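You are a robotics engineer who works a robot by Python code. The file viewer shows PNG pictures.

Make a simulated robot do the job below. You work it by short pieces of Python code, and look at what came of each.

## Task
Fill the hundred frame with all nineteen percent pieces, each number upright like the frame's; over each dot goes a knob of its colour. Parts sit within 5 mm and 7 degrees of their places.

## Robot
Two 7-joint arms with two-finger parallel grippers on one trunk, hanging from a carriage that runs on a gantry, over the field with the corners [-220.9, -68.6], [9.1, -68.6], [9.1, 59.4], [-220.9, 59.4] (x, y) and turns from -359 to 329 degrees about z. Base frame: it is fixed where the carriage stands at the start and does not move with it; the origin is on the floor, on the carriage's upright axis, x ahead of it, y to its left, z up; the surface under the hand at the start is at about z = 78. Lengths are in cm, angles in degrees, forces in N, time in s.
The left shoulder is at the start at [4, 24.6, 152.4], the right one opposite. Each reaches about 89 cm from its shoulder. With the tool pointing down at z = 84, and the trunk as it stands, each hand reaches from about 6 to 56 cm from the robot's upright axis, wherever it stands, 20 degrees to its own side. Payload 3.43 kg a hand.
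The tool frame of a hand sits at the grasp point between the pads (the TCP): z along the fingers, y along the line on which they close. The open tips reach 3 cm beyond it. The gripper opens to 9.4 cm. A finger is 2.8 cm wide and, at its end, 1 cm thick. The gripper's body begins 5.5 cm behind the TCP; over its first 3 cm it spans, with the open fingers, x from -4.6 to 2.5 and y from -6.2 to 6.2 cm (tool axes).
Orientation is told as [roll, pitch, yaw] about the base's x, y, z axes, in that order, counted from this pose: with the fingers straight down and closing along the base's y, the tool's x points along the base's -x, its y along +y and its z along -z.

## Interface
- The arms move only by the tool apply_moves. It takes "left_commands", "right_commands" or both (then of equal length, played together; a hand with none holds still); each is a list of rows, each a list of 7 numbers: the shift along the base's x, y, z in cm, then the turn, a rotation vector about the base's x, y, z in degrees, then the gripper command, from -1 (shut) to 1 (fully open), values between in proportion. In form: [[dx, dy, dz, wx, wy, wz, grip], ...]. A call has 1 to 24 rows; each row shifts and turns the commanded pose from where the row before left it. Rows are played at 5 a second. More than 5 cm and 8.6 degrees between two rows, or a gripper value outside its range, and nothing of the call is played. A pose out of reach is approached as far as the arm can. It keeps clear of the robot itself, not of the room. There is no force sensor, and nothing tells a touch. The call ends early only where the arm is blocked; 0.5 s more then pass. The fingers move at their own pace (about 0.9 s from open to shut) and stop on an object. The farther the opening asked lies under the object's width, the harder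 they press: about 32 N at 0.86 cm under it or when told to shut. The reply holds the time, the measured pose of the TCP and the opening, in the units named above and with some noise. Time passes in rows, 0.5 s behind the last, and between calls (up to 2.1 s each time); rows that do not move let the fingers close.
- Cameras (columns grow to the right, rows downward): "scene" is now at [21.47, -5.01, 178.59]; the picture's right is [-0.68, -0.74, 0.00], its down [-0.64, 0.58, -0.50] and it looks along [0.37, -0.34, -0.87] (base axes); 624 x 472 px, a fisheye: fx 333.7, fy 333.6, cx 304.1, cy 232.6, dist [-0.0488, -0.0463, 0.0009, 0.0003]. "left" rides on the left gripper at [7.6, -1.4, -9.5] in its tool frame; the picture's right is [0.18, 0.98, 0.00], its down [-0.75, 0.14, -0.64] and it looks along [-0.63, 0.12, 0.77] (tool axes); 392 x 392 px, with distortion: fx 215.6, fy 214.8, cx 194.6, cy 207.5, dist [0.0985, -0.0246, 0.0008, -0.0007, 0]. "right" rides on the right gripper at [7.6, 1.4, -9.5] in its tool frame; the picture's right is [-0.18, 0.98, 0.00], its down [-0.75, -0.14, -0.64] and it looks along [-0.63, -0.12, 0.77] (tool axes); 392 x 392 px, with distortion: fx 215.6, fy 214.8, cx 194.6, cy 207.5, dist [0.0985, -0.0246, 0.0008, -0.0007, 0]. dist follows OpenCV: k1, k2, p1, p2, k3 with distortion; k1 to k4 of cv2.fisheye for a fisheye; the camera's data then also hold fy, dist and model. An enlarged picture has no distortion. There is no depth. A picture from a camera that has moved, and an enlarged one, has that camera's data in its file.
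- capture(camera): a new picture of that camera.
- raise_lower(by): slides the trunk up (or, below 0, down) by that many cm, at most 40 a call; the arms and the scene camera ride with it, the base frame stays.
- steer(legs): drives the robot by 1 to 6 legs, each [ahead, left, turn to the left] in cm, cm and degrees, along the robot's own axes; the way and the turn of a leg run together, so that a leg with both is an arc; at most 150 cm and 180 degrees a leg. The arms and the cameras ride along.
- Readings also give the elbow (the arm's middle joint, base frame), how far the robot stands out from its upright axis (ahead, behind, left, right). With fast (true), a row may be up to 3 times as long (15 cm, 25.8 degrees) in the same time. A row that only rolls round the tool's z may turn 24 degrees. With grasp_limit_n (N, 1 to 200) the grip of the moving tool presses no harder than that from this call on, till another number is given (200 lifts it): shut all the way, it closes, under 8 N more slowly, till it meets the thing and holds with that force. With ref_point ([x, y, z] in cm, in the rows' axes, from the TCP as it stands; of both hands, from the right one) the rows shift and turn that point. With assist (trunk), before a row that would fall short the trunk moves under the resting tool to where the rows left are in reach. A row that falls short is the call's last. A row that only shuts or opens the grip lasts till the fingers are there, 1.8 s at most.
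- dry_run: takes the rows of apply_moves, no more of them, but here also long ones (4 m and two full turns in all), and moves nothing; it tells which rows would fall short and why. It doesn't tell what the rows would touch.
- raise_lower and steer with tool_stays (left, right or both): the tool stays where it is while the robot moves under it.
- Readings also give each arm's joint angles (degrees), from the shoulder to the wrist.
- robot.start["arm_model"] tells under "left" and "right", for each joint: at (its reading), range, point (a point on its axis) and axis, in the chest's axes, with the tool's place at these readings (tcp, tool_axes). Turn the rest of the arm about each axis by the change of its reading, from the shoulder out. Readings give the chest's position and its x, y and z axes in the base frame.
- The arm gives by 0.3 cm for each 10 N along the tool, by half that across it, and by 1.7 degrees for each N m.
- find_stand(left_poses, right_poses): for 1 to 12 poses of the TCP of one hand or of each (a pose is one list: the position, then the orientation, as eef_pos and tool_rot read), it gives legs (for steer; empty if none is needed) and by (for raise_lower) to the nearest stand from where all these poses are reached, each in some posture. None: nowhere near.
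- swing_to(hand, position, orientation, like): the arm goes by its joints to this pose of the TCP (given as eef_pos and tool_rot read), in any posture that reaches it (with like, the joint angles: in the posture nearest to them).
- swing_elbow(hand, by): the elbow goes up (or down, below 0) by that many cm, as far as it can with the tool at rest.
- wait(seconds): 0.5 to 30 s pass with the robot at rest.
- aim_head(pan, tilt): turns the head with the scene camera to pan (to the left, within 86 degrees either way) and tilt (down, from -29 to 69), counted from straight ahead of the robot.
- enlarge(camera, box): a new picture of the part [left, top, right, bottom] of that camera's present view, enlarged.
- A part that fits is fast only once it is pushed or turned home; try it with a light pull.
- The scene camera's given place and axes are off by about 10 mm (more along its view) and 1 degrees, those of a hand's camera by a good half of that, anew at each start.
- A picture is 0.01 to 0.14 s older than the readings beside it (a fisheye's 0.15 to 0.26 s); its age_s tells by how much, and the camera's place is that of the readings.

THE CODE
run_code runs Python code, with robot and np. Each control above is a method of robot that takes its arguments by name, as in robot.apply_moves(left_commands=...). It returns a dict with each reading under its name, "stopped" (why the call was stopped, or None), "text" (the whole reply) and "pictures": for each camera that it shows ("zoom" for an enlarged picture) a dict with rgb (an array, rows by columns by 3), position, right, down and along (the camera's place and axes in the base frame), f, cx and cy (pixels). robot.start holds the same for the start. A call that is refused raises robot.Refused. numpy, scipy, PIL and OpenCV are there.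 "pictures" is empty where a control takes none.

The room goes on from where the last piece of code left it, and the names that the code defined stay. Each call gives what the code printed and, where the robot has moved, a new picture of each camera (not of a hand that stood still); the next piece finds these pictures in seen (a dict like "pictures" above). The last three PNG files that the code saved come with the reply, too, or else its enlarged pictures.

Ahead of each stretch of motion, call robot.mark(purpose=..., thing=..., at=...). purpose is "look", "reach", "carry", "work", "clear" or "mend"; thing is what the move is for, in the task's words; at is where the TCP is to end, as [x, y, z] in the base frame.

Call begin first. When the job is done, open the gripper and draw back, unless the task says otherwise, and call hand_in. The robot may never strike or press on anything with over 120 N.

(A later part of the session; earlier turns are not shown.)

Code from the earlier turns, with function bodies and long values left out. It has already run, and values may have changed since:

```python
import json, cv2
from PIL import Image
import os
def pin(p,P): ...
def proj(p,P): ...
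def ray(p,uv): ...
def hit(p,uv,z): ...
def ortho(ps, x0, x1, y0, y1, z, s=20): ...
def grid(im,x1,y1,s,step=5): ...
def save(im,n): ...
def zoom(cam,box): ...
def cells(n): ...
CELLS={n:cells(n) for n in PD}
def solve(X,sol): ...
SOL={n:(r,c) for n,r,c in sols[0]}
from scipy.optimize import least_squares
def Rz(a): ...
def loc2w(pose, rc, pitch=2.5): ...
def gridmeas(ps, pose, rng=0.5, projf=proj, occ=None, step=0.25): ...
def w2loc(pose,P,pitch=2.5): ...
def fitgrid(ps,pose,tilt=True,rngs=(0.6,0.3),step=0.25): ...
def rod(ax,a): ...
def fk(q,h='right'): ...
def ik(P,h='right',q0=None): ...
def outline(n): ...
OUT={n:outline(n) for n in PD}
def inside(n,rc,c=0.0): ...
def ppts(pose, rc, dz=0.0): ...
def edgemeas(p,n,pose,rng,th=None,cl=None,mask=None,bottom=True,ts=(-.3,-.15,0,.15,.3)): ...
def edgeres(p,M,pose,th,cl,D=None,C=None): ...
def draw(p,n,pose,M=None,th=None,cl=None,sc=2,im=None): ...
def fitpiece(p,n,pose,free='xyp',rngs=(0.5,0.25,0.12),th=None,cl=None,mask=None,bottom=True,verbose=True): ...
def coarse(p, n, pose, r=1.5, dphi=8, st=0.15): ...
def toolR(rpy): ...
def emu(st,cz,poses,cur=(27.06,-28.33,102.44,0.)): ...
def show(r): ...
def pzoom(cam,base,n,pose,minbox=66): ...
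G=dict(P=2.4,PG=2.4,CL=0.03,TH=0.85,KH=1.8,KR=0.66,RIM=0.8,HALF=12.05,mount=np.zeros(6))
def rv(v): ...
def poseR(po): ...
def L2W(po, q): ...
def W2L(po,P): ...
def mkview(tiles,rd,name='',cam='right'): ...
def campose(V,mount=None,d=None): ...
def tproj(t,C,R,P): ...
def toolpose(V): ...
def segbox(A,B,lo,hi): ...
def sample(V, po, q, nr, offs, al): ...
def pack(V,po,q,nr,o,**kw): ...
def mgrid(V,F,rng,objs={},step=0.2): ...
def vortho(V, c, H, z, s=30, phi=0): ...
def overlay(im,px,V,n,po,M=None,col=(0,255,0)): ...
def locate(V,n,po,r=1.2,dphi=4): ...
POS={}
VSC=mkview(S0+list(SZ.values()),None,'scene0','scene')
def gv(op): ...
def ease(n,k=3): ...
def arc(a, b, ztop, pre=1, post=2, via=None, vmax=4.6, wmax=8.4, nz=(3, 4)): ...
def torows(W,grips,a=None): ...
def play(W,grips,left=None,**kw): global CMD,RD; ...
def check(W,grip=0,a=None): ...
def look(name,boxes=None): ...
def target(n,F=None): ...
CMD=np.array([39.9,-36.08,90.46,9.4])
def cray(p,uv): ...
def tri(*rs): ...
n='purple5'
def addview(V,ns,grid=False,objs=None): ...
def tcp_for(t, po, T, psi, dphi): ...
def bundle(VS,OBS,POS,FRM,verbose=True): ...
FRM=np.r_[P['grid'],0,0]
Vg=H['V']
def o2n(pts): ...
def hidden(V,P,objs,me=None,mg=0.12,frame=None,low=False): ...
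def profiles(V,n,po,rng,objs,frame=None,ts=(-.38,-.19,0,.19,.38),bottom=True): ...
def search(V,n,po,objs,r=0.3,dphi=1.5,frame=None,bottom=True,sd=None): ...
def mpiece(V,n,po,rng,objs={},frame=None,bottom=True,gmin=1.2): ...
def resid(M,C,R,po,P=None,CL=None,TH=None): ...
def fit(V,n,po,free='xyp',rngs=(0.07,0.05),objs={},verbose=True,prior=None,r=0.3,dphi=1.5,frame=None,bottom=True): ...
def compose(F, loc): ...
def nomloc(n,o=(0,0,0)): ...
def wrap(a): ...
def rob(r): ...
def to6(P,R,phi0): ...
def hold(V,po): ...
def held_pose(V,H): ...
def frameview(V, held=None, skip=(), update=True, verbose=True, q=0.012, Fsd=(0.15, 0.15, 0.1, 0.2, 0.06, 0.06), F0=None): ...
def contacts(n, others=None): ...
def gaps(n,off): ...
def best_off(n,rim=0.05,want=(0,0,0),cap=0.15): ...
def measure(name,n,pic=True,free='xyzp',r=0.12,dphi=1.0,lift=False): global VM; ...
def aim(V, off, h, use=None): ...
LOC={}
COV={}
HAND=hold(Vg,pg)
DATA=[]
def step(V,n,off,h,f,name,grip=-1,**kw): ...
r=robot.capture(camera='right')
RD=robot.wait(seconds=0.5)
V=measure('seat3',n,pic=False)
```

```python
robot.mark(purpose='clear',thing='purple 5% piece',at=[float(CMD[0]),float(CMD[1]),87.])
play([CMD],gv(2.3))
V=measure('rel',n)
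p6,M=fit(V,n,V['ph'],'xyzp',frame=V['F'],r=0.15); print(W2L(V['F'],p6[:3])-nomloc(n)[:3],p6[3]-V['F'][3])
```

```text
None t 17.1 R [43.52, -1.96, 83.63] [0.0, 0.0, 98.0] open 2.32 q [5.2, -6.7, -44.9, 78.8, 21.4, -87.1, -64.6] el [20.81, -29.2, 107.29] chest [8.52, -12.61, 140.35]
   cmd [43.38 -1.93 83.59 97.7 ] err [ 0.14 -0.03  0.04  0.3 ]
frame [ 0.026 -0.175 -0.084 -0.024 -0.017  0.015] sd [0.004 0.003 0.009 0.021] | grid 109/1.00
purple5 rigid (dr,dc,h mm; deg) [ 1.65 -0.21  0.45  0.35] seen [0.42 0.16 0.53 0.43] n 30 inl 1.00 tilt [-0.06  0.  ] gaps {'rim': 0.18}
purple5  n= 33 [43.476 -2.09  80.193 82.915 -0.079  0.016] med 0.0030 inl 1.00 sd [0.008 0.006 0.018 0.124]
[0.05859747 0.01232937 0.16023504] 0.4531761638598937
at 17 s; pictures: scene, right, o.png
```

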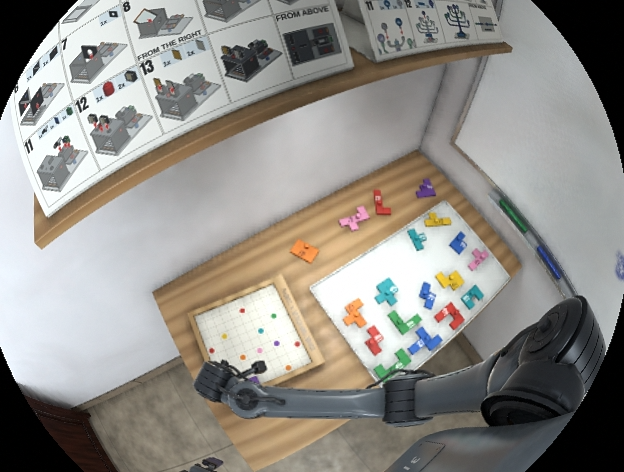

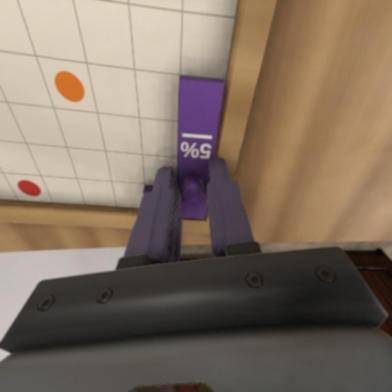

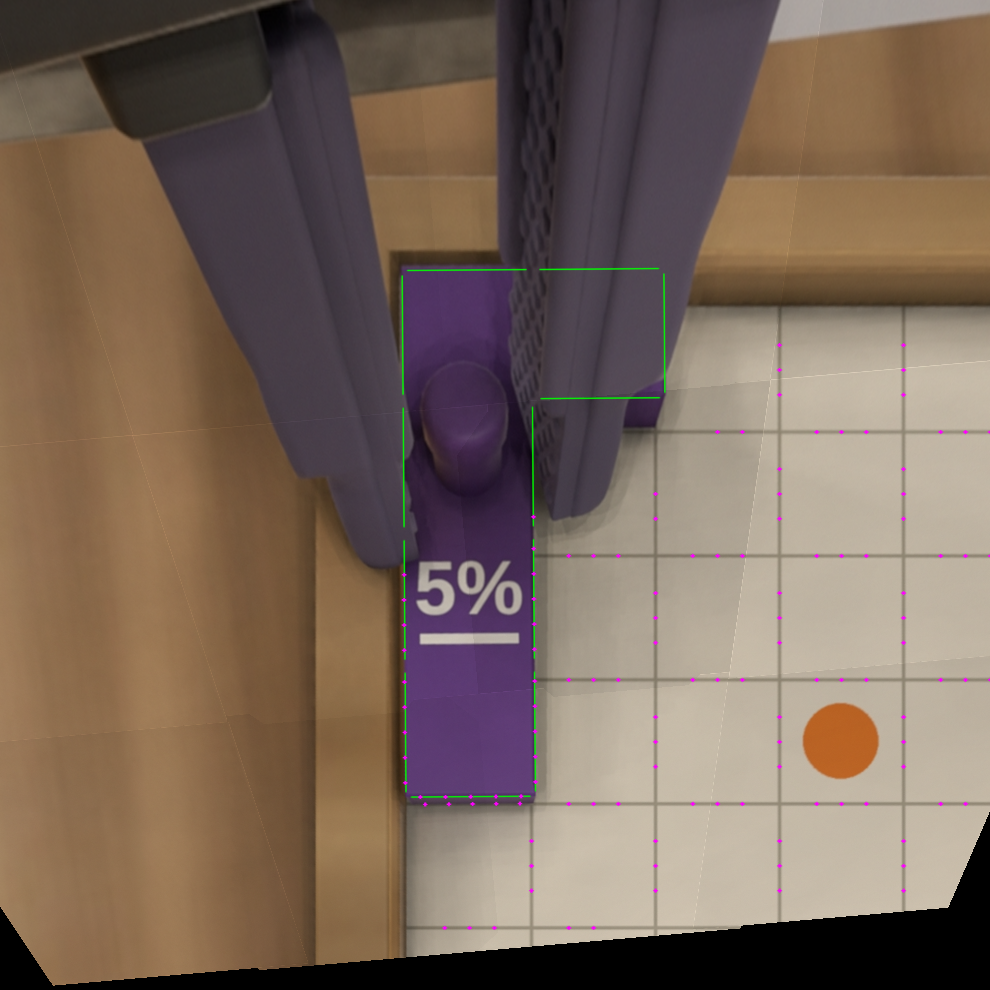

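```python
G['HT']=0.95
LOC['purple5']=np.array([0.02,0.02,0.42]); COV['purple5']=np.diag([.02,.02,.2])**2
VG0=Vg
dd=VSC['d']; G['m_scene']=np.r_[VSC['R0'].T@dd[:3],VSC['R0'].T@dd[3:]]
src6=r'''
def nomloc(n,o=(0,0,0)): return np.r_[(np.array(SOL[n])-4.5)*G['P']+np.array(o[:2]),G['HT'],o[2]]
def target(n,off=(0,0,0)): return compose(FRM,nomloc(n,off))
GRIP=3.35
def quality(n,rel):
    # how well the held piece can be measured with the hand turned by rel against it (mm at the far corner)
    V=VG0; T,Rt=toolpose(V); C,R=campose(V); po=np.r_[T[:2],T[2]-3.4,-75-rel,0,0]
    qc=np.array([np.r_[m+tn*t,0] for m,nr,tn in OUT[n] for t in(-.38,-.19,0,.19,.38)])*G['P']; nr=np.array([np.r_[nr,0] for m,nr,tn in OUT[n] for t in range(5)])
    ok=~hidden(V,L2W(po,qc),{n:po},me=n,mg=.1); q=qc[ok]; nr=nr[ok]; v=W2L(po,C)-q
    J=np.c_[nr[:,:2],(v*nr).sum(1)/v[:,2],(-q[:,1]*nr[:,0]+q[:,0]*nr[:,1])/5]
    S=np.linalg.inv(J.T@J/0.02**2+np.diag([1,1,100,1.])); return 10*np.sqrt(S[0,0]+S[1,1]+S[3,3]),int(ok.sum())
def finger_gap(n,psi,op=2.3):
    t=target(n); g=9
    for m in LOC:
        if m==n: continue
        d=Rz(-psi)@(target(m)[:3]-t[:3]); g=min(g,np.hypot(max(abs(d[0])-1.4,0),max(abs(d[1])-op/2-1.1,0))-0.68)
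    return g
def paths(n,psi,dphi,via1=None,via2=None,start=None):
    p=POS[n]; a=np.r_[p[:2],p[2]+GRIP,psi]; t=target(n)
    W1=arc(CMD if start is None else start,a,87.6,pre=1,post=2,via=via1,vmax=4.8,wmax=8.5,nz=(3,5))
    W2=arc(a,[t[0],t[1],t[2]+GRIP+1.3,psi+dphi],88.2,pre=1,post=2,via=via2,vmax=4.8,wmax=8.5)
    return W1,W2
def options(n,psis,dphi=None,**kw):
    dphi=wrap(FRM[3]-POS[n][3]) if dphi is None else dphi
    for psi in psis:
        W1,W2=paths(n,psi,dphi,**kw); k=int(np.ceil((len(W1)+len(W2))/21))
        W=np.vstack([W1[::-1][::k][::-1],W2[::-1][::k][::-1],W2[-1]-[0,0,1.3,0]])
        print(n,'pick',psi,'place %.0f'%(psi+dphi),'rows',len(W1),len(W2),'q %.2f n %d'%quality(n,psi-POS[n][3]),'fingers %.1f'%finger_gap(n,psi+dphi),'|',len(W1[::-1][::k]),check(W)[:110])
def sceneview(name,update=True):
    b=robot.capture(camera='scene')['pictures']['scene']; ts=[]
    for a,c in ((-6,-6),(-6,6),(6,-6),(6,6)):
        u,v=proj(b,L2W(FRM,[a,c,0])); ts.append(zoom('scene',[u-45,v-45,u+45,v+45]))
    V=mkview(ts,None,name,'scene'); F0,_=fit(V,'grid',FRM,'xyzp',rngs=(0.8,0.3,0.1),objs={m:target(m) for m in LOC},verbose=False) if len(LOC)<17 else (FRM+SOFF,None)
    frameview(V,update=update,F0=F0,Fsd=(.3,.3,.3,.3,.1,.1),q=0.02); return V
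def fetch(n,psi,dphi=None,via1=None,via2=None,scene=True):
    global HAND,VGR,VSN,SOFF,PG_
    dphi=wrap(FRM[3]-POS[n][3]) if dphi is None else dphi
    W1,W2=paths(n,psi,dphi,via1,via2); name='%s %s%% piece'%(n[:-1],n[-1])
    robot.mark(purpose='reach',thing=name,at=[float(x) for x in W1[-1,:3]])
    g=np.full(len(W1),gv(3.1)); g[:3]=gv(2.3)
    if len(W1)>24:
        play(W1[:-4],g[:-4]); W1=W1[-4:]; g=g[-4:]
    if len(W1)<24: play(np.vstack([W1,W1[-1]]),np.r_[g,-1])
    else: play(W1,g); play(W1[-1:],-1)
    assert 1.05<RD['right_opening']<1.35,'opening'
    V=look('grip_'+n); VGR=V; T,Rt=toolpose(V); p0=POS[n].copy(); p0[2]=POS[n][2]
    y=Rt[:,1]; p0[:2]-=y[:2]*((p0[:3]-T)@y)
    objs={m:POS[m] for m in POS if m not in LOC and m!=n}
    po,M=fit(V,n,p0,'xyzp',objs=objs,r=0.4,dphi=3,prior=(1,1,.08,5,1,1)); po,M=fit(V,n,po,'xyzp',objs=objs,r=0.1,dphi=.6,prior=(1,1,.08,5,1,1),verbose=False)
    ih=Rt.T@(po[:3]-T); print('in hand',ih.round(3),'moved',(po-POS[n])[:4].round(2),'inl %.2f'%np.mean(abs(M['r'])<.025),'n',len(M['r']))
    im,px=vortho(V,L2W(po,np.r_[np.mean(CELLS[n],0)*2.4,0]),6.5,po[2],38,po[3]); overlay(im,px,V,n,po,M); V['im']=im; save(im,'g.png')
    assert np.mean(abs(M['r'])<.025)>.8 and abs(ih[1])<0.12 and abs(ih[0])<0.6,'held piece not found well'
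    HAND=hold(V,po); PG_=po
    if scene:
        try: VSN=sceneview('sc_'+n); SOFF=VSN['F']-FRM
        except Exception as e: print('scene view failed',e)
    carry(n,dphi,via2)
def carry(n,dphi,via2=None):
    V=VGR; po=PG_; T,_=toolpose(V); name='%s %s%% piece'%(n[:-1],n[-1])
    off=best_off(n); t=target(n,off); t[2]+=1.3; d=dphi+wrap(t[3]-po[3]-dphi)
    goal=np.r_[t[:3]-Rz(d)@(po[:3]-T)+BIAS,CMD[3]+d]
    W=arc(CMD,goal,88.2,pre=1,post=2,via=via2,vmax=4.8,wmax=8.5)
    if len(W)==25: W=np.delete(W,-2,0)
    robot.mark(purpose='carry',thing=name,at=[float(goal[0]),float(goal[1]),float(goal[2]-1.3)])
    play(W,-1); V=measure('hov_'+n,n); print('best offset',(best_off(n)*[10,10,1]).round(2),gaps(n,best_off(n)))
    both(V)
def both(V):
    a=np.array(Image.open('o.png')); b=VGR['im']; h=a.shape[0]; os.remove('g.png') if os.path.exists('g.png') else None
    col=np.zeros((h,b.shape[1],3),np.uint8); col[:b.shape[0]]=b
    if VSN is not None:
        s,_=vortho(VSN,VSN['F'],13,VSN['F'][2]+G['HT'],19,VSN['F'][3]); s=s[:h-b.shape[0],:b.shape[1]]; col[b.shape[0]:b.shape[0]+s.shape[0],:s.shape[1]]=s
    save(np.hstack([a,col]),'o.png')
'''
exec(src6); open('job.py','w').write(src6)
BIAS=np.zeros(3); VSN=None; SOFF=np.zeros(6)
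for m in POS:
    if m not in LOC: print(m,' '.join('%d:%.2f'%(p,quality(m,p-82.5)[0]) for p in range(-120,181,30)))
options('teal6',[15,45])
```

```text
orange6 -120:0.14 -90:0.16 -60:0.26 -30:0.19 0:0.16 30:0.17 60:0.30 90:0.23 120:0.14 150:0.14 180:0.13
pink6 -120:0.12 -90:0.14 -60:0.25 -30:0.12 0:0.11 30:0.11 60:0.11 90:0.11 120:0.19 150:0.14 180:0.12
red5 -120:0.12 -90:0.11 -60:0.13 -30:0.13 0:0.14 30:0.24 60:0.17 90:0.14 120:0.12 150:0.18 180:0.26
purple6 -120:0.17 -90:0.15 -60:0.11 -30:0.11 0:0.12 30:0.15 60:0.18 90:0.18 120:0.15 150:0.15 180:0.14
teal4 -120:0.21 -90:0.22 -60:0.24 -30:0.22 0:0.18 30:0.19 60:0.31 90:0.23 120:0.19 150:0.17 180:0.15
yellow5 -120:0.21 -90:0.16 -60:0.14 -30:0.13 0:0.12 30:0.12 60:0.16 90:0.22 120:0.24 150:0.15 180:0.14
orange5 -120:0.14 -90:0.13 -60:0.15 -30:0.21 0:0.18 30:0.14 60:0.16 90:0.15 120:0.15 150:0.18 180:0.15
teal6 -120:0.15 -90:0.13 -60:0.14 -30:0.14 0:0.13 30:0.16 60:0.17 90:0.15 120:0.13 150:0.15 180:0.14
blue5 -120:0.16 -90:0.18 -60:0.26 -30:0.22 0:0.18 30:0.16 60:0.30 90:0.22 120:0.18 150:0.15 180:0.13
blue4 -120:0.16 -90:0.18 -60:0.24 -30:0.44 0:0.27 30:0.19 60:0.53 90:0.30 120:0.22 150:0.18 180:0.15
yellow6 -120:0.13 -90:0.13 -60:0.15 -30:0.18 0:0.15 30:0.12 60:0.12 90:0.12 120:0.14 150:0.19 180:0.17
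pink5 -120:0.12 -90:0.12 -60:0.13 -30:0.15 0:0.16 30:0.17 60:0.17 90:0.14 120:0.14 150:0.22 180:0.23
red6 -120:0.19 -90:0.16 -60:0.14 -30:0.19 0:0.17 30:0.12 60:0.12 90:0.11 120:0.12 150:0.13 180:0.14
teal5 -120:0.19 -90:0.16 -60:0.16 -30:0.27 0:0.22 30:0.14 60:0.14 90:0.13 120:0.14 150:0.14 180:0.16
red4 -120:0.25 -90:0.28 -60:0.30 -30:0.22 0:0.19 30:0.46 60:0.31 90:0.24 120:0.16 150:0.14 180:0.14
green5 -120:0.15 -90:0.16 -60:0.20 -30:0.22 0:0.18 30:0.15 60:0.19 90:0.18 120:0.15 150:0.13 180:0.12
green6 -120:0.11 -90:0.10 -60:0.10 -30:0.12 0:0.19 30:0.22 60:0.12 90:0.12 120:0.13 150:0.20 180:0.16
blue6 -120:0.14 -90:0.12 -60:0.11 -30:0.11 0:0.11 30:0.12 60:0.15 90:0.15 120:0.15 150:0.12 180:0.12
teal6 pick 15 place 97 rows 15 15 q 0.14 n 38 fingers 1.7 | 8 ok
teal6 pick 45 place 127 rows 15 15 q 0.13 n 38 fingers 1.6 | 8 ok
at 17 s; pictures: scene
```

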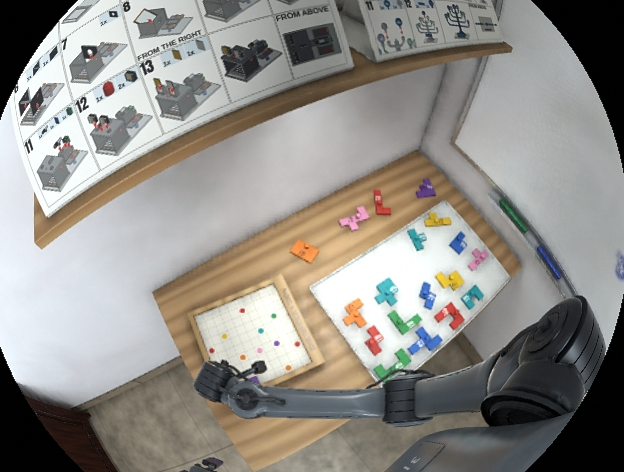

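```python
src7=r'''
def arc(a,b,ztop,pre=1,post=2,via=None,vmax=4.8,wmax=8.5,nz=(3,3)):
    a=np.array(a,float); b=np.array(b,float); res=[]
    for k in (3.5,3,2.5):
        for n in range(3,60):
            s=np.r_[np.zeros(pre),ease(n,k),np.ones(post)]; N=len(s); W=a+(b-a)*s[:,None]
            if via is not None: W[:,:2]+=(4*s*(1-s))[:,None]*(np.array(via)-(a[:2]+b[:2])/2)
            up=np.r_[.45,.85,np.ones(N)][:N]; dn=np.r_[np.zeros(N),{3:[.3,.75,1],5:[.08,.22,.42,.76,1]}[nz[1]]][-N:]
            W[:,2]=a[2]+(ztop-a[2])*up+(b[2]-ztop)*dn
            d=np.diff(np.vstack([a,W]),axis=0)
            if np.linalg.norm(d[:,:3],axis=1).max()<=vmax and abs(d[:,3]).max()<=wmax: break
        if N<=(24 if nz[1]==3 else 23): break
    return W
'''
exec(src7)
n='teal6'; fetch(n,15)
```

```text
None t 21.6 R [43.89, -49.82, 82.5] [0.1, 0.3, 14.9] open 1.21 q [-8.2, -7.4, 28.0, 97.7, 45.6, -86.1, -79.8] el [14.14, -33.9, 106.61] chest [8.51, -12.6, 140.4]
   cmd [ 43.78 -49.73  82.56  15.  ] err [ 0.11 -0.09 -0.06 -0.1 ]
teal6    n= 52 [ 43.891 -49.801  79.207   0.078   0.      0.   ] med 0.0026 inl 0.90 sd [0.006 0.003 0.011 0.057]
in hand [0.006 0.03  3.428] moved [ 0.11 -0.07 -0.01  0.04] inl 0.90 n 52
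frame [-0.041 -0.015  0.053  0.007  0.146 -0.009] sd [0.003 0.001 0.012 0.007] | grid 510/0.95; purple5 60/1.00 [0.19 0.5  0.46]
None t 25.9 R [48.49, -2.71, 84.74] [0.2, 0.1, 97.7] open 1.2 q [10.2, -7.2, -35.4, 75.8, -6.6, -88.4, -45.6] el [23.95, -29.09, 107.83] chest [8.51, -12.6, 140.36]
   cmd [48.38 -2.59 84.96 97.55] err [ 0.11 -0.12 -0.22  0.15]
frame [-0.014 -0.106 -0.102 -0.046  0.009  0.031] sd [0.003 0.002 0.007 0.014] | grid 150/1.00; purple5 36/0.58 [0.29 0.31 0.37]
teal6 rigid (dr,dc,h mm; deg) [ 1.23  2.17 12.68  0.48] seen [ 1.2   2.1  12.82  0.54] n 52 inl 0.92 tilt [0.19 0.12] gaps {'rim': 1.16, 'purple5': 1.84}
best offset [1.22 1.46 0.17] {'rim': 1.4, 'purple5': 1.69}
at 26 s; pictures: scene, right, o.png
```

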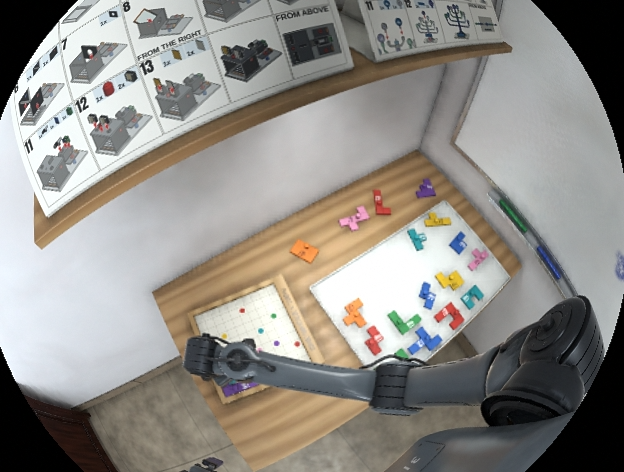

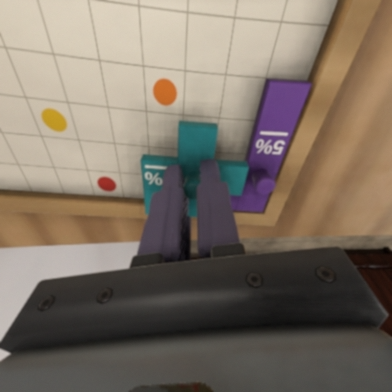

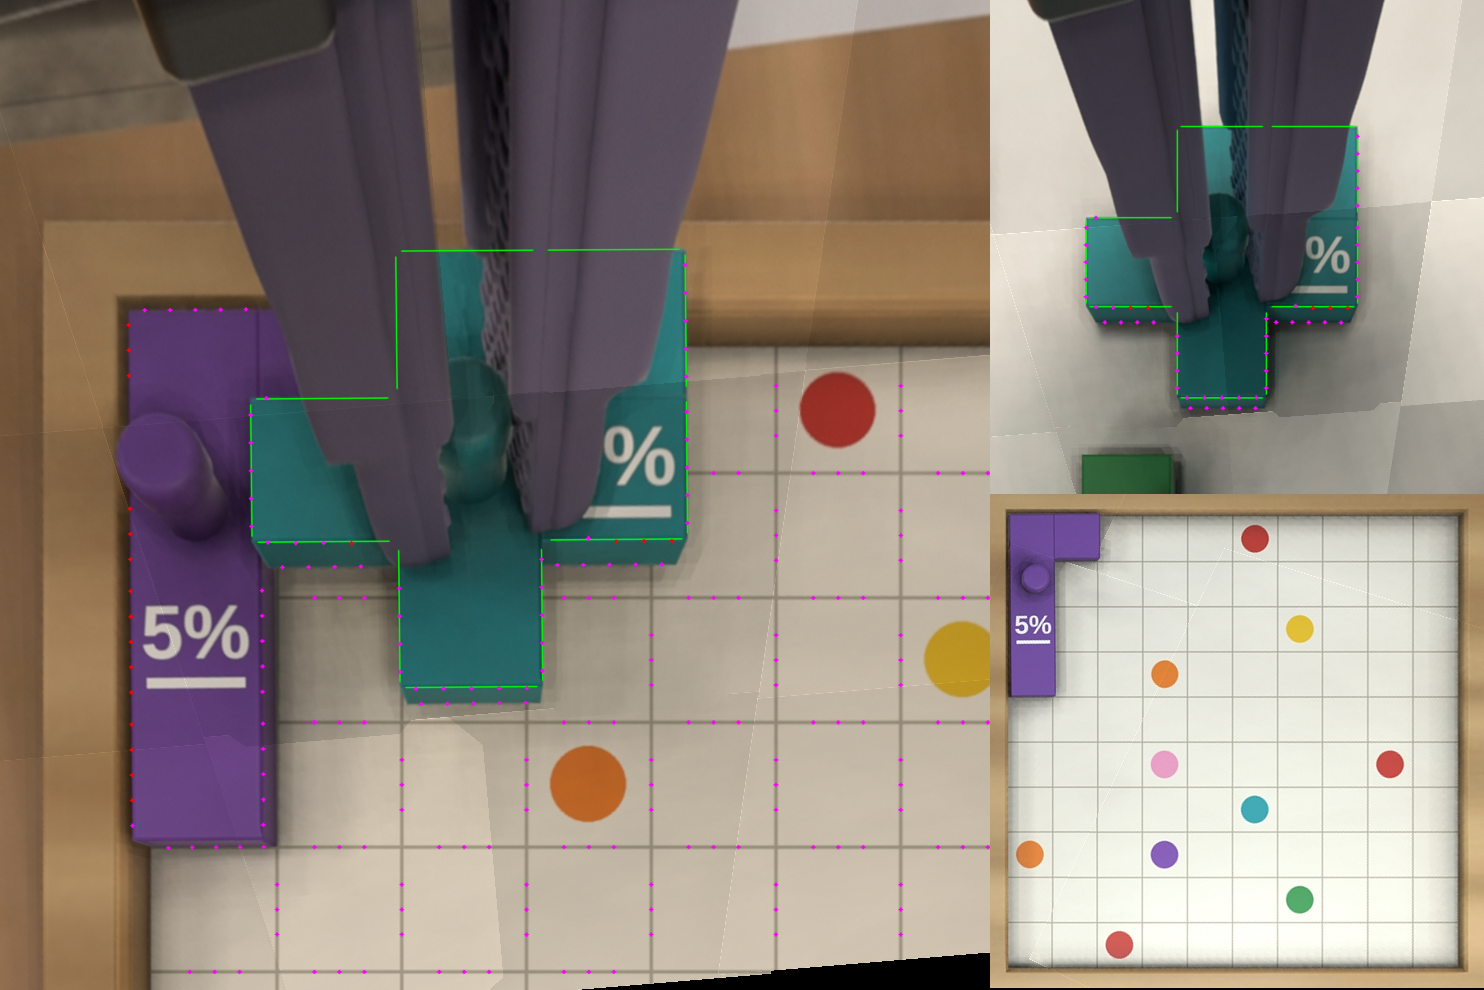

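```python
V=VM; F=V['F']
p6,M=fit(V,'purple5',compose(F,nomloc('purple5',LOC['purple5'])),'xyzp',objs={n:V['ph']},r=0.1); print(W2L(F,p6[:3])-nomloc('purple5')[:3],p6[3]-F[3],M['r'].round(2))
def lower(n,final,entry=None,hend=0.0,name='seat'):
    V=VM; entry=best_off(n) if entry is None else np.array(entry,float); final=np.array(final,float)
    W=[aim(V,entry,min(V['rel'][2],1.15)),aim(V,entry,0.85),aim(V,entry,0.5),aim(V,(entry+final)/2,0.3),aim(V,final,0.2),aim(V,final,hend)]
    play(W,-1); V2=measure(name+'_'+n,n); e=V2['rel']-np.r_[final[:2],hend,final[2]]; DATA.append((n,name,e)); print('   miss',(e*[10,10,10,1]).round(2)); return V2
V=lower(n,[0,0.01,0],entry=[0.12,0.16,0])
```

```text
purple5  n= 47 [43.452 -2.021 80.186 82.931  0.009  0.031] med 0.0032 inl 1.00 sd [0.005 0.007 0.011 0.055]
[0.05992891 0.02521619 0.04890267] 0.49014630758659905 [ 0.    0.    0.    0.    0.01  0.01  0.01  0.01  0.01  0.01  0.01  0.01  0.01 -0.   -0.   -0.   -0.   -0.   -0.   -0.   -0.    0.01  0.01  0.01  0.01  0.01
  0.    0.    0.    0.    0.   -0.   -0.   -0.   -0.   -0.   -0.    0.    0.    0.    0.    0.    0.    0.    0.   -0.   -0.  ]
None t 27.4 R [48.33, -2.64, 83.54] [0.1, 0.1, 97.1] open 1.2 q [10.4, -7.2, -35.9, 73.7, -6.2, -86.4, -45.0] el [24.05, -28.44, 108.32] chest [8.51, -12.6, 140.36]
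   cmd [48.19 -2.44 83.68 97.01] err [ 0.14 -0.2  -0.14  0.09]
frame [-0.041 -0.046  0.141 -0.03   0.014  0.086] sd [0.003 0.002 0.007 0.015] | grid 130/1.00; purple5 41/0.98 [0.31 0.18 0.39]
teal6 rigid (dr,dc,h mm; deg) [ 0.6  -0.07  0.38 -0.05] seen [ 0.54 -0.11  0.47  0.01] n 52 inl 0.90 tilt [0.25 0.12] gaps {'rim': 0.83, 'purple5': 0.22}
   miss [ 0.54 -0.21  0.47  0.01]
at 27 s; pictures: scene, right, o.png
```

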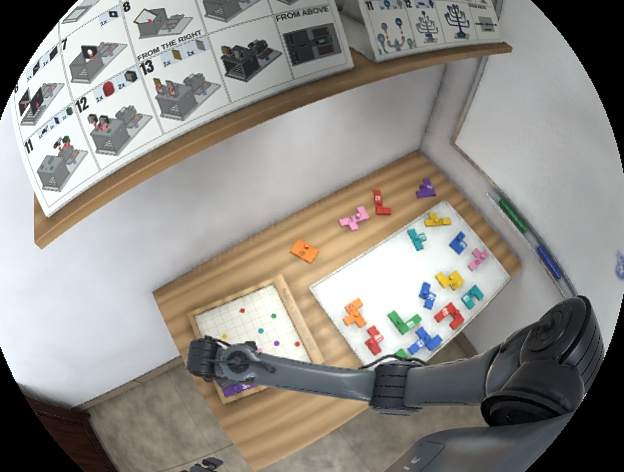

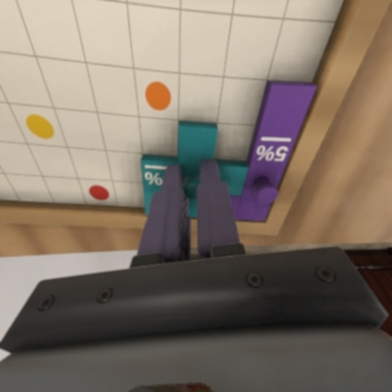

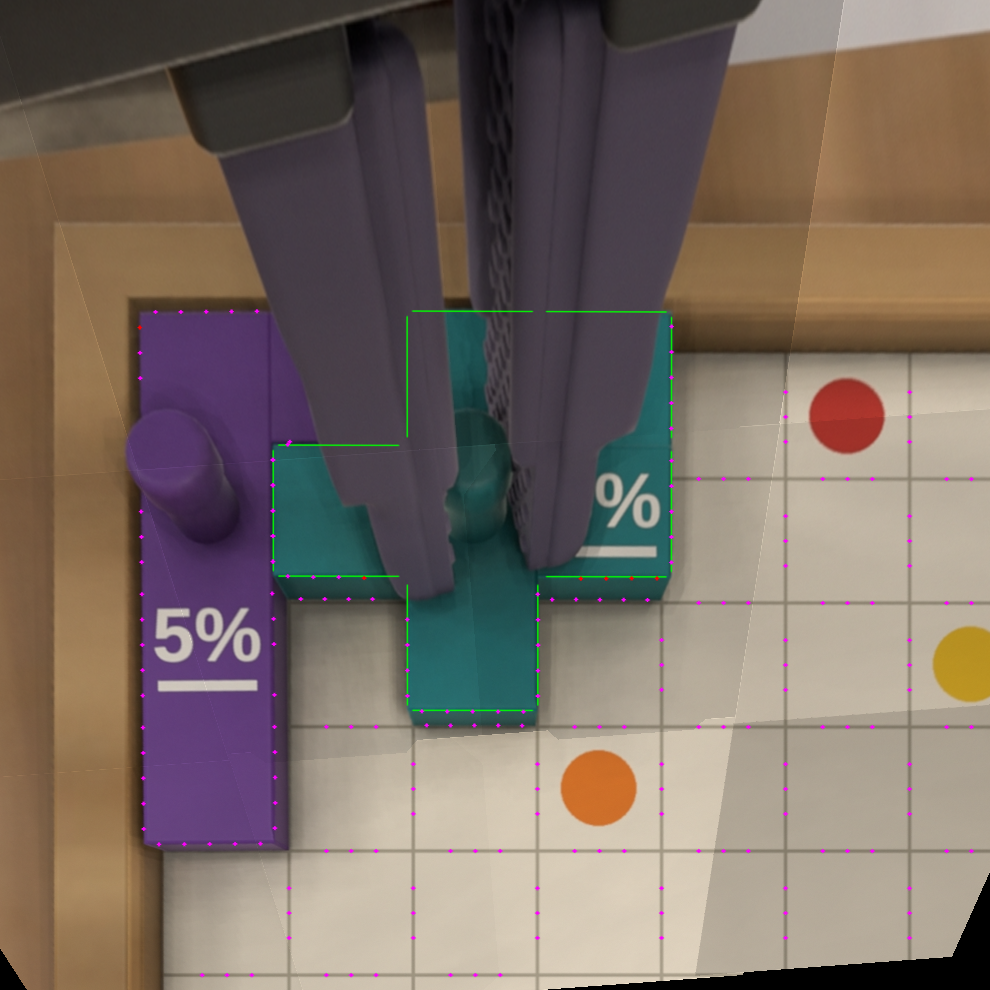

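```python
G['HT']=1.0
def release(n,op=2.3):
    V=VM; h=V['rel'][2]; assert abs(h)<0.2,'not seated'
    robot.mark(purpose='clear',thing='%s %s%% piece'%(n[:-1],n[-1]),at=[float(CMD[0]),float(CMD[1]),87.])
    play([CMD],gv(op)); LOC[n]=V['rel'][[0,1,3]].copy(); COV[n]=np.diag([.025,.025,.25])**2
    assert RD['right_opening']>1.9
release('teal6')
options('red6',[-75,-55])
```

```text
None t 28.2 R [48.34, -2.62, 83.56] [0.1, 0.1, 97.1] open 2.3 q [10.4, -7.2, -36.0, 73.7, -6.2, -86.4, -45.0] el [24.05, -28.44, 108.32] chest [8.51, -12.6, 140.36]
   cmd [48.19 -2.44 83.68 97.01] err [ 0.15 -0.18 -0.12  0.09]
red6 pick -75 place 97 rows 25 25 q 0.11 n 53 fingers 4.6 | 9 row 17 (row 17: the arm would meet the robot's body; short by 2.2 cm and 5.0 degrees; another posture of the a
red6 pick -55 place 117 rows 23 25 q 0.11 n 53 fingers 4.4 | 8 ok
at 28 s; pictures: scene, right
```

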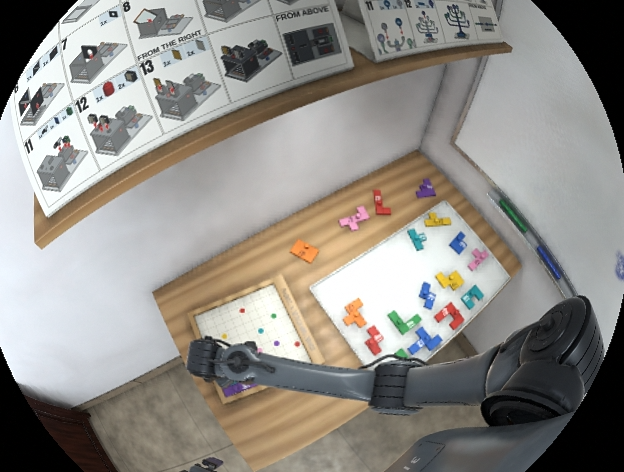

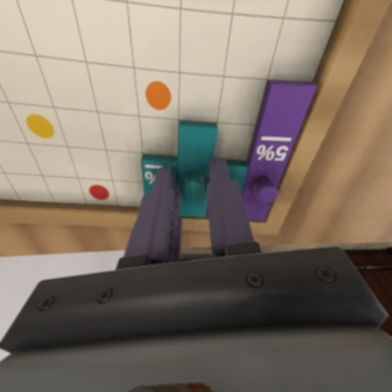

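```python
n='red6'; options(n,[-50]); fetch(n,-50)
```

```text
red6 pick -50 place 122 rows 23 25 q 0.12 n 52 fingers 4.3 | 8 ok
None t 34.6 R [26.42, -63.08, 82.57] [-0.2, -0.2, -49.9] open 1.23 q [1.9, -11.7, 72.0, 98.0, 64.3, -83.9, -77.2] el [17.88, -31.86, 106.45] chest [8.52, -12.6, 140.3]
   cmd [ 26.56 -63.01  82.56 -50.  ] err [-0.14 -0.07  0.01  0.1 ]
red6     n= 68 [ 26.655 -63.147  79.232 -89.955   0.      0.   ] med 0.0029 inl 0.99 sd [0.004 0.004 0.009 0.051]
in hand [-0.058  0.044  3.419] moved [ 0.09 -0.14  0.02  0.05] inl 0.99 n 68
frame [-0.032 -0.006  0.06   0.008  0.119 -0.004] sd [0.003 0.001 0.013 0.007] | grid 471/0.93; purple5 60/0.78 [0.31 0.41 0.54]; teal6 53/0.85 [0.42 0.06 0.18]
None t 39.5 R [54.31, -4.32, 88.25] [-0.1, 0.0, 114.1] open 1.23 q [15.0, -8.9, -31.0, 74.6, 7.6, -91.9, -80.3] el [26.77, -27.86, 109.19] chest [8.5, -12.62, 140.39]
   cmd [ 55.82  -1.21  85.   122.53] err [-1.51 -3.11  3.25 -8.43]
clock: 39.5
left_eef_pos: [25.05, 15.67, 90.48]
left_tool_rot: [0.0, 0.0, 39.4]
left_opening: 9.42
left_joint angles: [-38.2, 7.6, -8.9, 129.4, 27.7, -90.7, 13.9]
left_elbow: [-10.59, 13.27, 112.02]
right_eef_pos: [54.31, -4.32, 88.25]
right_tool_rot: [-0.1, 0.0, 114.1]
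right_opening: 1.23
right_joint angles: [15.0, -8.9, -31.0, 74.6, 7.6, -91.9, -80.3]
right_elbow: [26.77, -27.86, 109.19]
right hand out of reach, approached as far as the arm can: row 22 (row 22: the arm would meet the robot's body; short by 2.0 cm and 5.0 degrees)
right joints allow a turn about the tool's z of: [0.0, -240.0]
trunk travel left (down, up): [-55.7, 22.4]
robot x, y, heading: [8.37, -12.71, 9.4]
stands out: [51.7, 21.6, 34.5, 31.2]
chest position: [8.5, -12.62, 140.39]
chest axes: [[0.9865, 0.1635, -0.0002], [-0.1635, 0.9865, -0.0001], [0.0001, 0.0002, 1.0]]
head pan, tilt: [-42.5, 60.0]
Traceback (most recent call last):
  File "code46", line 2, in <module>
    n='red6'; options(n,[-50]); fetch(n,-50)
                                ~~~~~^^^^^^^
RuntimeError: move did not end as planned
at 39 s; pictures: scene, right, g.png
```

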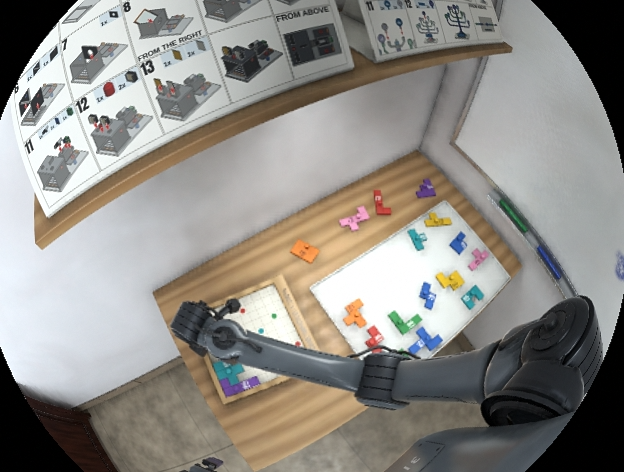

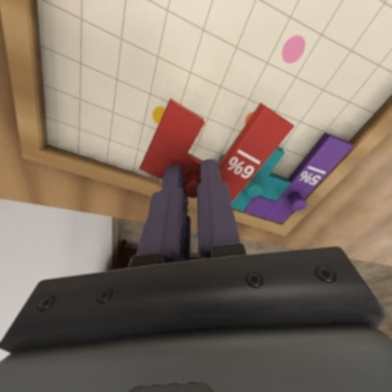

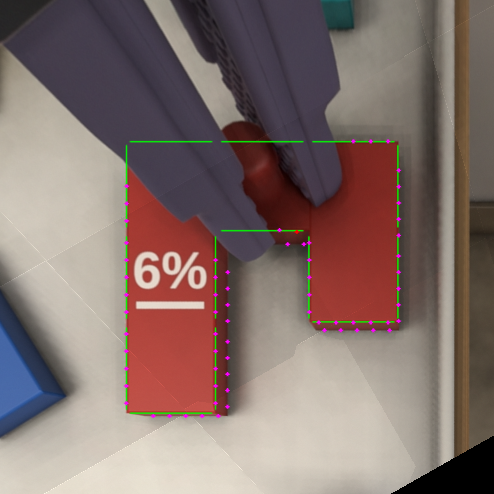

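```python
def chest(r): return np.array(r['chest position']),np.array(r['chest axes']).T
cp,cR=chest(RD)
def family(P,q0,q2s=(-10,-5,0,5,10,15,20,30,40)):
    Pc=cR.T@(np.array(P)-cp); q=np.array(q0[:6],float)
    for q2 in q2s:
        def f(u):
            p,R,_,_=fk(np.r_[u,0]); return np.r_[p-Pc,R[:2,2]*40,(u[1]-q2)*.3]
        s=least_squares(f,q); q=s.x; p,R,pts,_=fk(np.r_[q,0])
        print('   q2',q2,q.round(0),'elbow',(cR@pts[3]+cp).round(1),'res %.2f'%np.linalg.norm(s.fun))
print('now'); family(RD['right_eef_pos'],RD['right_joint angles'],(-9,0,5,10,20))
print('teal5 pick'); family([27.7,-71.5,82.6],[1.9,-11.7,72,98,64,-84],(-10,0,10,20,35))
print('green6 pick'); family([25.4,-37.7,82.6],[-30,0,0,110,64,-84],(0,10,20,35))
print('teal5 place'); family([63,-2.3,85],RD['right_joint angles'],(-9,-5,0,5))
```

```text
now
   q2 -9 [ 15.  -9. -30.  74.   1. -92.] elbow [ 26.6 -27.6 109.1] res 0.00
   q2 0 [ 15.  -8. -28.  76. -11. -92.] elbow [ 26.5 -28.5 108.8] res 2.48
   q2 5 [ 14.  -7. -29.  77. -10. -92.] elbow [ 26.3 -28.9 108.7] res 3.88
   q2 10 [ 14.  -6. -30.  78.  -8. -92.] elbow [ 26.  -29.3 108.5] res 5.27
   q2 20 [ 12.  -5. -33.  81.  -2. -92.] elbow [ 25.4 -30.3 108.1] res 8.04
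teal5 pick
   q2 -10 [ -1.  -5.  82.  93.   2. -87.] elbow [ 16.6 -36.3 106.4] res 1.71
   q2 0 [  3.  -0.  76.  86.  49. -86.] elbow [ 19.6 -38.8 106.6] res 0.00
   q2 10 [ 29.  10. 102.  80.  78. -59.] elbow [ 33.1 -42.5 111.4] res 0.00
   q2 20 [ 47.  20. 124.  82.  68. -38.] elbow [ 39.9 -46.6 118. ] res 0.00
   q2 35 [ 63.  35. 142.  86.  53. -20.] elbow [ 42.2 -53.3 126. ] res 0.00
green6 pick
   q2 0 [-50.  -0.   9. 121. -21. -70.] elbow [ -7.1 -40.7 116.3] res 0.00
   q2 10 [-50.  10.   6. 121. -31. -68.] elbow [ -5.6 -46.2 116.5] res 0.00
   q2 20 [-48.  20.   1. 120. -37. -66.] elbow [ -3.  -51.3 116.9] res 0.00
   q2 35 [-44.  35.  -9. 120. -40. -62.] elbow [  2.4 -57.9 118.2] res 0.00
teal5 place
   q2 -9 [ 44. -11. -33.  29. -41. -66.] elbow [ 39.6 -24.2 118.6] res 0.72
   q2 -5 [ 44. -10. -35.  30. -46. -65.] elbow [ 39.9 -24.9 118.5] res 1.69
   q2 0 [ 45.  -8. -40.  32. -52. -61.] elbow [ 40.3 -25.6 118.6] res 2.90
   q2 5 [ 47.  -6. -47.  33. -58. -55.] elbow [ 41.1 -26.5 119.1] res 4.10
at 39 s; pictures: none, as the robot has not moved
```

```python
GOAL=CMD.copy(); CMD=np.r_[RD['right_eef_pos'],RD['right_tool_rot'][2]]
for nm,W in dict(direct=[GOAL+[0,0,2,0],GOAL,GOAL-[0,0,1.3,0]],low=[np.r_[CMD[:2],86.6,CMD[3]],GOAL+[0,0,1.6,0],GOAL,GOAL-[0,0,1.3,0]],only=[GOAL],seat=[GOAL-[0,0,1.3,0]]).items(): print(nm,check(W,-1))
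```

```text
direct ok
low ok
only ok
seat ok
at 39 s; pictures: scene
```

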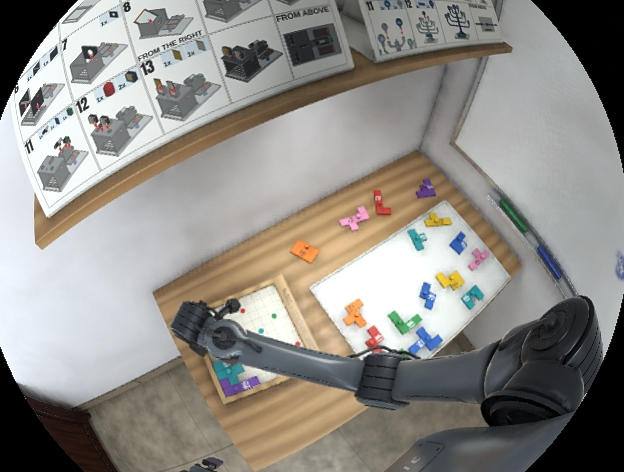

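```python
d=GOAL-CMD; f=np.array([[.3,.3,0,.3],[.7,.7,.1,.7],[1,1,.3,1],[1,1,.75,1],[1,1,1,1]]); W=CMD+d*f; print(check(W,-1))
play(W,-1); V=measure('hov_'+n,n); print('best offset',(best_off(n)*[10,10,1]).round(2),gaps(n,best_off(n))); both(V)
```

```text
ok
None t 41.8 R [55.74, -1.3, 84.76] [0.0, 0.1, 122.5] open 1.23 q [23.8, -11.0, -29.4, 57.1, -20.2, -82.6, -62.0] el [30.83, -25.72, 111.27] chest [8.51, -12.6, 140.35]
   cmd [ 55.82  -1.21  85.   122.53] err [-0.08 -0.09 -0.24 -0.03]
frame [-0.018 -0.062  0.058 -0.036 -0.005 -0.055] sd [0.003 0.002 0.006 0.015] | grid 113/1.00; purple5 39/0.72 [0.44 0.27 0.48]; teal6 40/0.95 [0.48 0.14 0.15]
red6 rigid (dr,dc,h mm; deg) [ 0.62  2.08 12.56  0.01] seen [ 1.31  2.93 12.39  0.73] n 52 inl 0.67 tilt [-0.35  0.07] gaps {'rim': 1.15, 'teal6': 3.32}
best offset [1.05 1.28 0.09] {'rim': 1.28, 'teal6': 1.75}
at 42 s; pictures: scene, right, o.png
```

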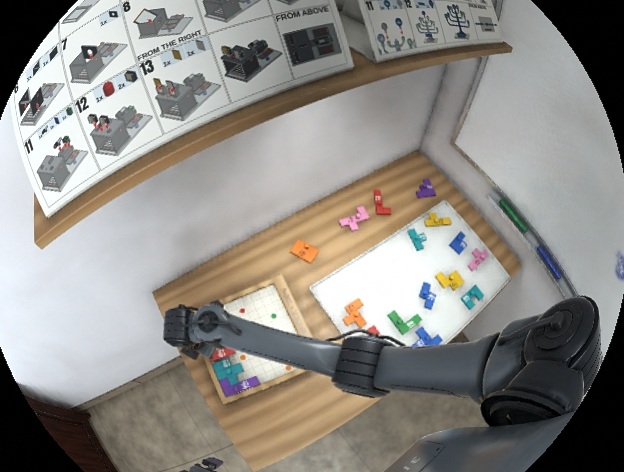

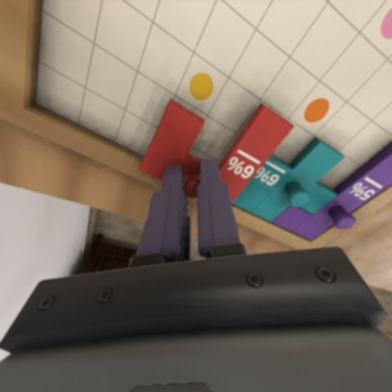

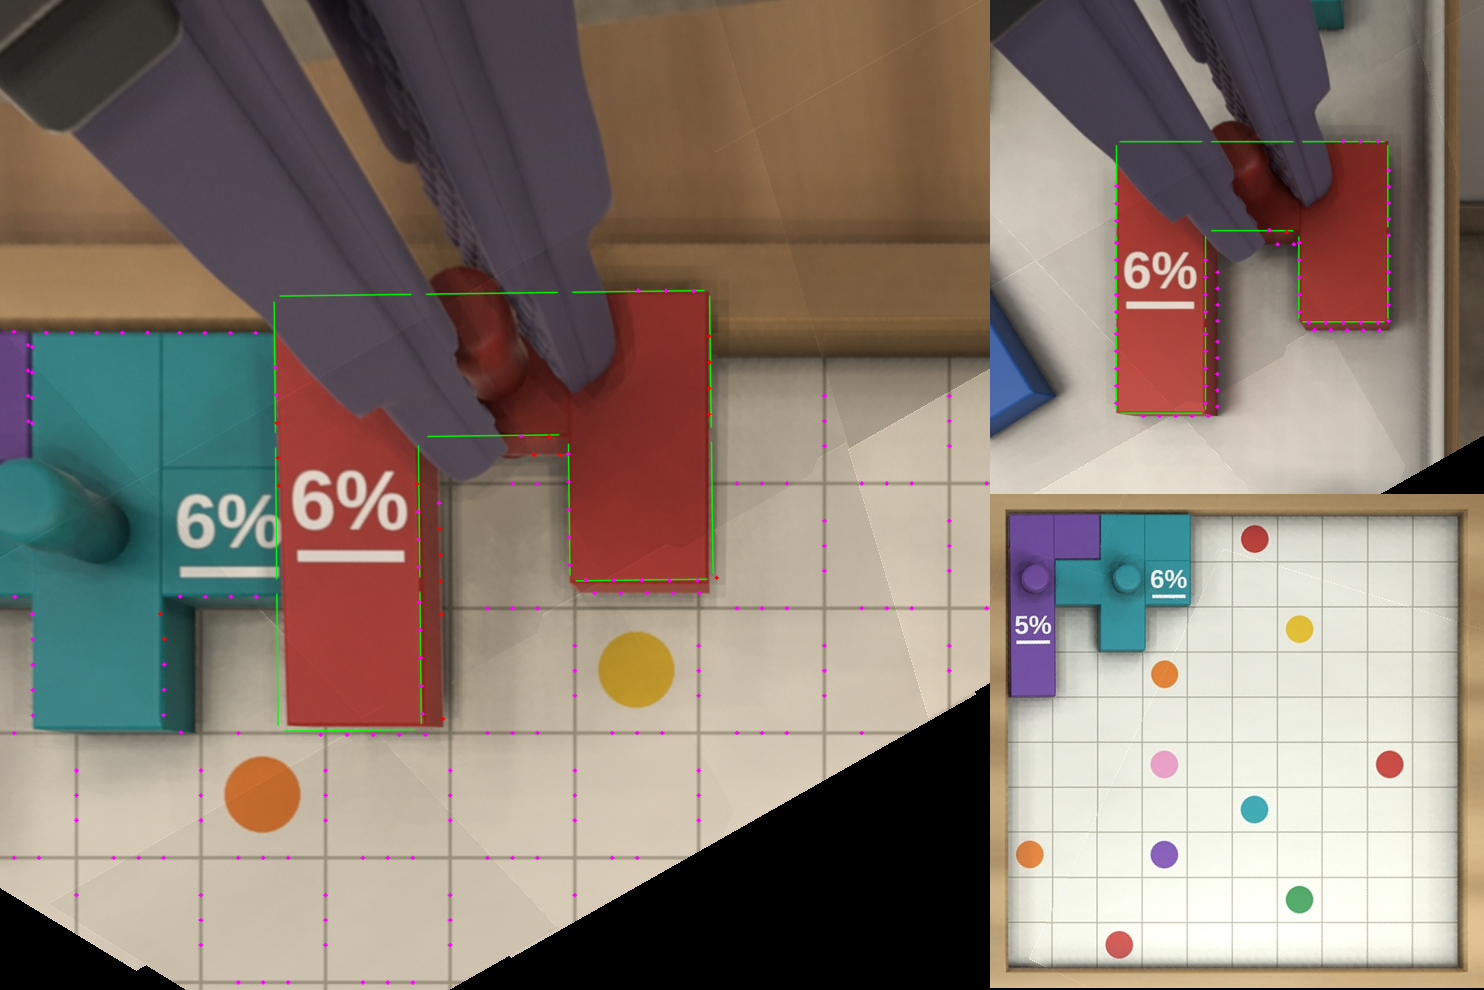

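```python
src8=r'''
def tilted(V,pp,th,ph=0,hp=1.0):
    T,Rt=toolpose(V); R=rv(Rt[:,1]*th)@rv(Rt[:,2]*ph); piv=L2W(pp,[0,0,hp]); return to6(piv+R@(pp[:3]-piv),R@poseR(pp),pp[3])
def fit_held(V,n,pp,objs,F,ths=np.arange(-12,12.1,1.5)):
    best=None
    for th in sorted(ths,key=abs):
        p=tilted(V,pp,th); S=profiles(V,n,p,0.06,objs,F); g=S['g']/(S['g']+4.); w=np.exp(-(S['offs']/0.04)**2); sc=(g*w).max(1).mean()
        if best is None or sc>best[0]+0.003: best=(sc,th,p)
    ph,M=fit(V,n,best[2],'xyzpab',rngs=(0.08,0.05,0.05),objs=objs,r=0.1,dphi=1.,frame=F,prior=(.04,.04,.02,.5,.7,.7),verbose=False)
    if best[1]==0 and np.hypot(*(ph[4:]-pp[4:]))<0.6:
        p2,M2=fit(V,n,pp,'xyzp',objs=objs,r=0.1,dphi=1.,frame=F,prior=(.05,.05,.015,.4,1,1),verbose=False)
        if np.mean(abs(M2['r'])<.025)>=np.mean(abs(M['r'])<.025)-0.03: ph,M=p2,M2
    return ph,M,best[1]
def measure(name,n,pic=True,V=None,keep=True):
    global VM,HAND
    V=look(name) if V is None else V; VM=V; pp=held_pose(V,HAND)
    F=frameview(V,{n:pp},skip=(n,))
    objs={m:compose(F,nomloc(m,LOC[m])) for m in LOC if m!=n}
    ph,M,th=fit_held(V,n,pp,objs,F)
    def rel(p):
        # offsets of the underside, where it enters
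        return np.r_[W2L(F,L2W(p,[0,0,-G['HT']]))-nomloc(n)[:3]+[0,0,G['HT']],wrap(p[3]-F[3])]
    a,b=rel(pp),rel(ph); cs=np.array([np.r_[(m+tn*t)*G['P'],-G['HT']] for m,nr,tn in OUT[n] for t in(-.5,.5)]); zs=W2L(F,L2W(ph,cs))[:,2]
    V['inl']=np.mean(abs(M['r'])<.025)
    print('%s rigid (dr,dc,h mm; deg)'%n,(a*[10,10,10,1]).round(2),'seen',(b*[10,10,10,1]).round(2),'n',len(M['r']),'inl %.2f'%V['inl'],'th',th,'tilt',(ph[4:]-F[4:]).round(2),'corners %.1f..%.1f'%(zs.min()*10,zs.max()*10),'gaps',gaps(n,b[[0,1,3]]))
    if pic:
        im,px=vortho(V,L2W(ph,np.r_[np.mean(CELLS[n],0)*2.4+[0,0],0]),9,F[2]+G['HT'],55,F[3]); overlay(im,px,V,n,ph,M)
        for M_ in V['Ms']: overlay(im,px,V,'grid',F,M_)
        save(im,'o.png')
    V.update(ph=ph,pp=pp,rel=b,rel0=a,zs=zs,M=M)
    if keep and th!=0 and V['inl']>0.85: HAND=hold(V,ph)
    return V
'''
exec(src8); V=measure('hov',n,V=VM,keep=False); print(V['M']['sd'])
```

```text
frame [-0.018 -0.062  0.058 -0.037 -0.005 -0.057] sd [0.003 0.002 0.006 0.015] | grid 113/1.00; purple5 38/1.00 [0.5  0.17 0.38]; teal6 40/0.97 [0.5  0.17 0.12]
red6 rigid (dr,dc,h mm; deg) [ 0.68  2.07 12.56  0.02] seen [ 2.25  3.12 12.58  1.42] n 59 inl 0.68 th 3.0 tilt [-1.55 -1.61] corners 11.2..14.5 gaps {'rim': 1.67, 'teal6': 3.32}
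[0.00739101 0.00677866 0.01413861 0.10325326 0.26249297 0.20182099]
at 42 s; pictures: o.png
```

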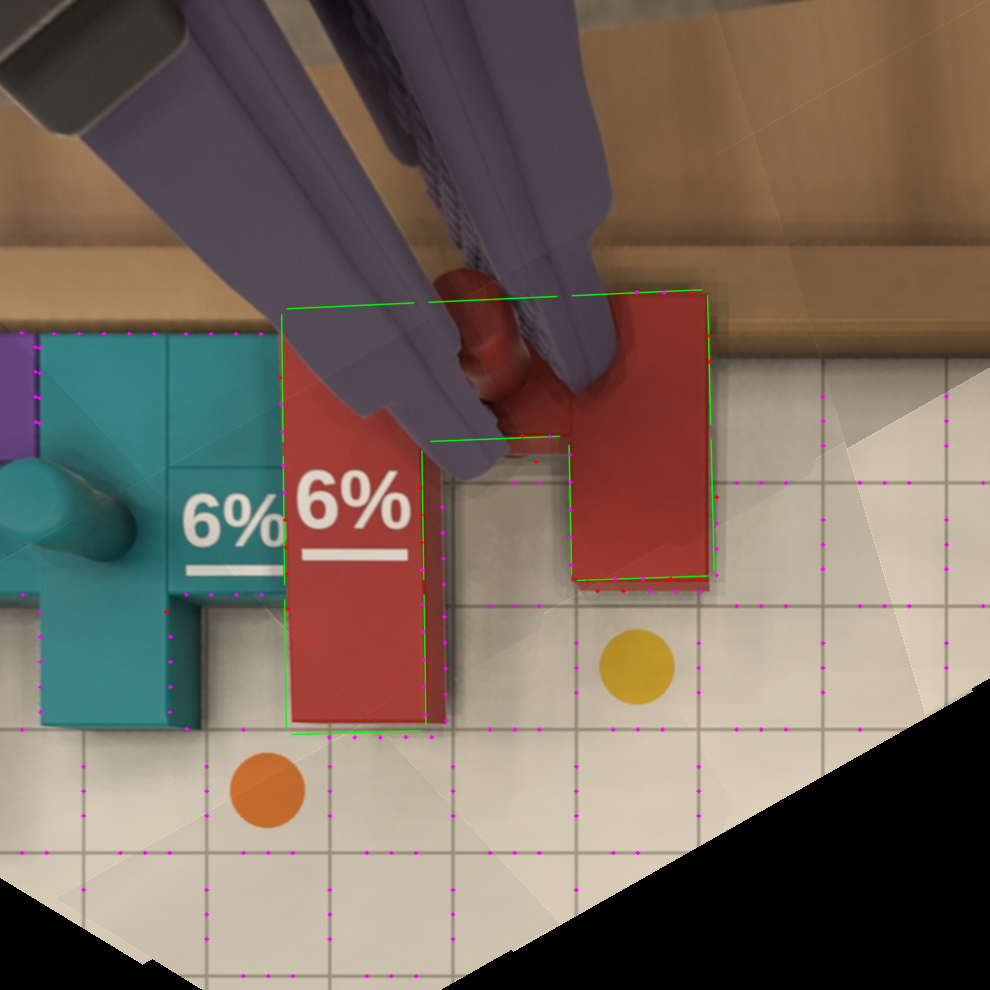

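```python
def camim(V,box=(-.36,.56,-.6,.04),f=900):
    xs=np.arange(box[0],box[1],1/f); ys=np.arange(box[2],box[3],1/f); X,Y=np.meshgrid(xs,ys); out=np.zeros(X.shape+(3,),np.uint8); best=np.zeros(X.shape)
    for t in V['tiles']:
        u=(t['cx']+t['f']*X).astype(np.float32); v=(t['cy']+t['f']*Y).astype(np.float32); h,w=t['rgb'].shape[:2]
        m=np.minimum(np.minimum(u,w-1-u),np.minimum(v,h-1-v)); ok=m>best; out[ok]=cv2.remap(np.ascontiguousarray(t['rgb']),u,v,cv2.INTER_CUBIC)[ok]; best[ok]=m[ok]
    return out
a_=camim(VGR); b_=camim(VM)
e=cv2.Canny(cv2.GaussianBlur(a_,(0,0),1.2),20,50); c_=b_.copy(); c_[e>0]=(0,255,0)
save(np.hstack([a_,c_]),'o.png')
```

```text
at 42 s; pictures: o.png
```

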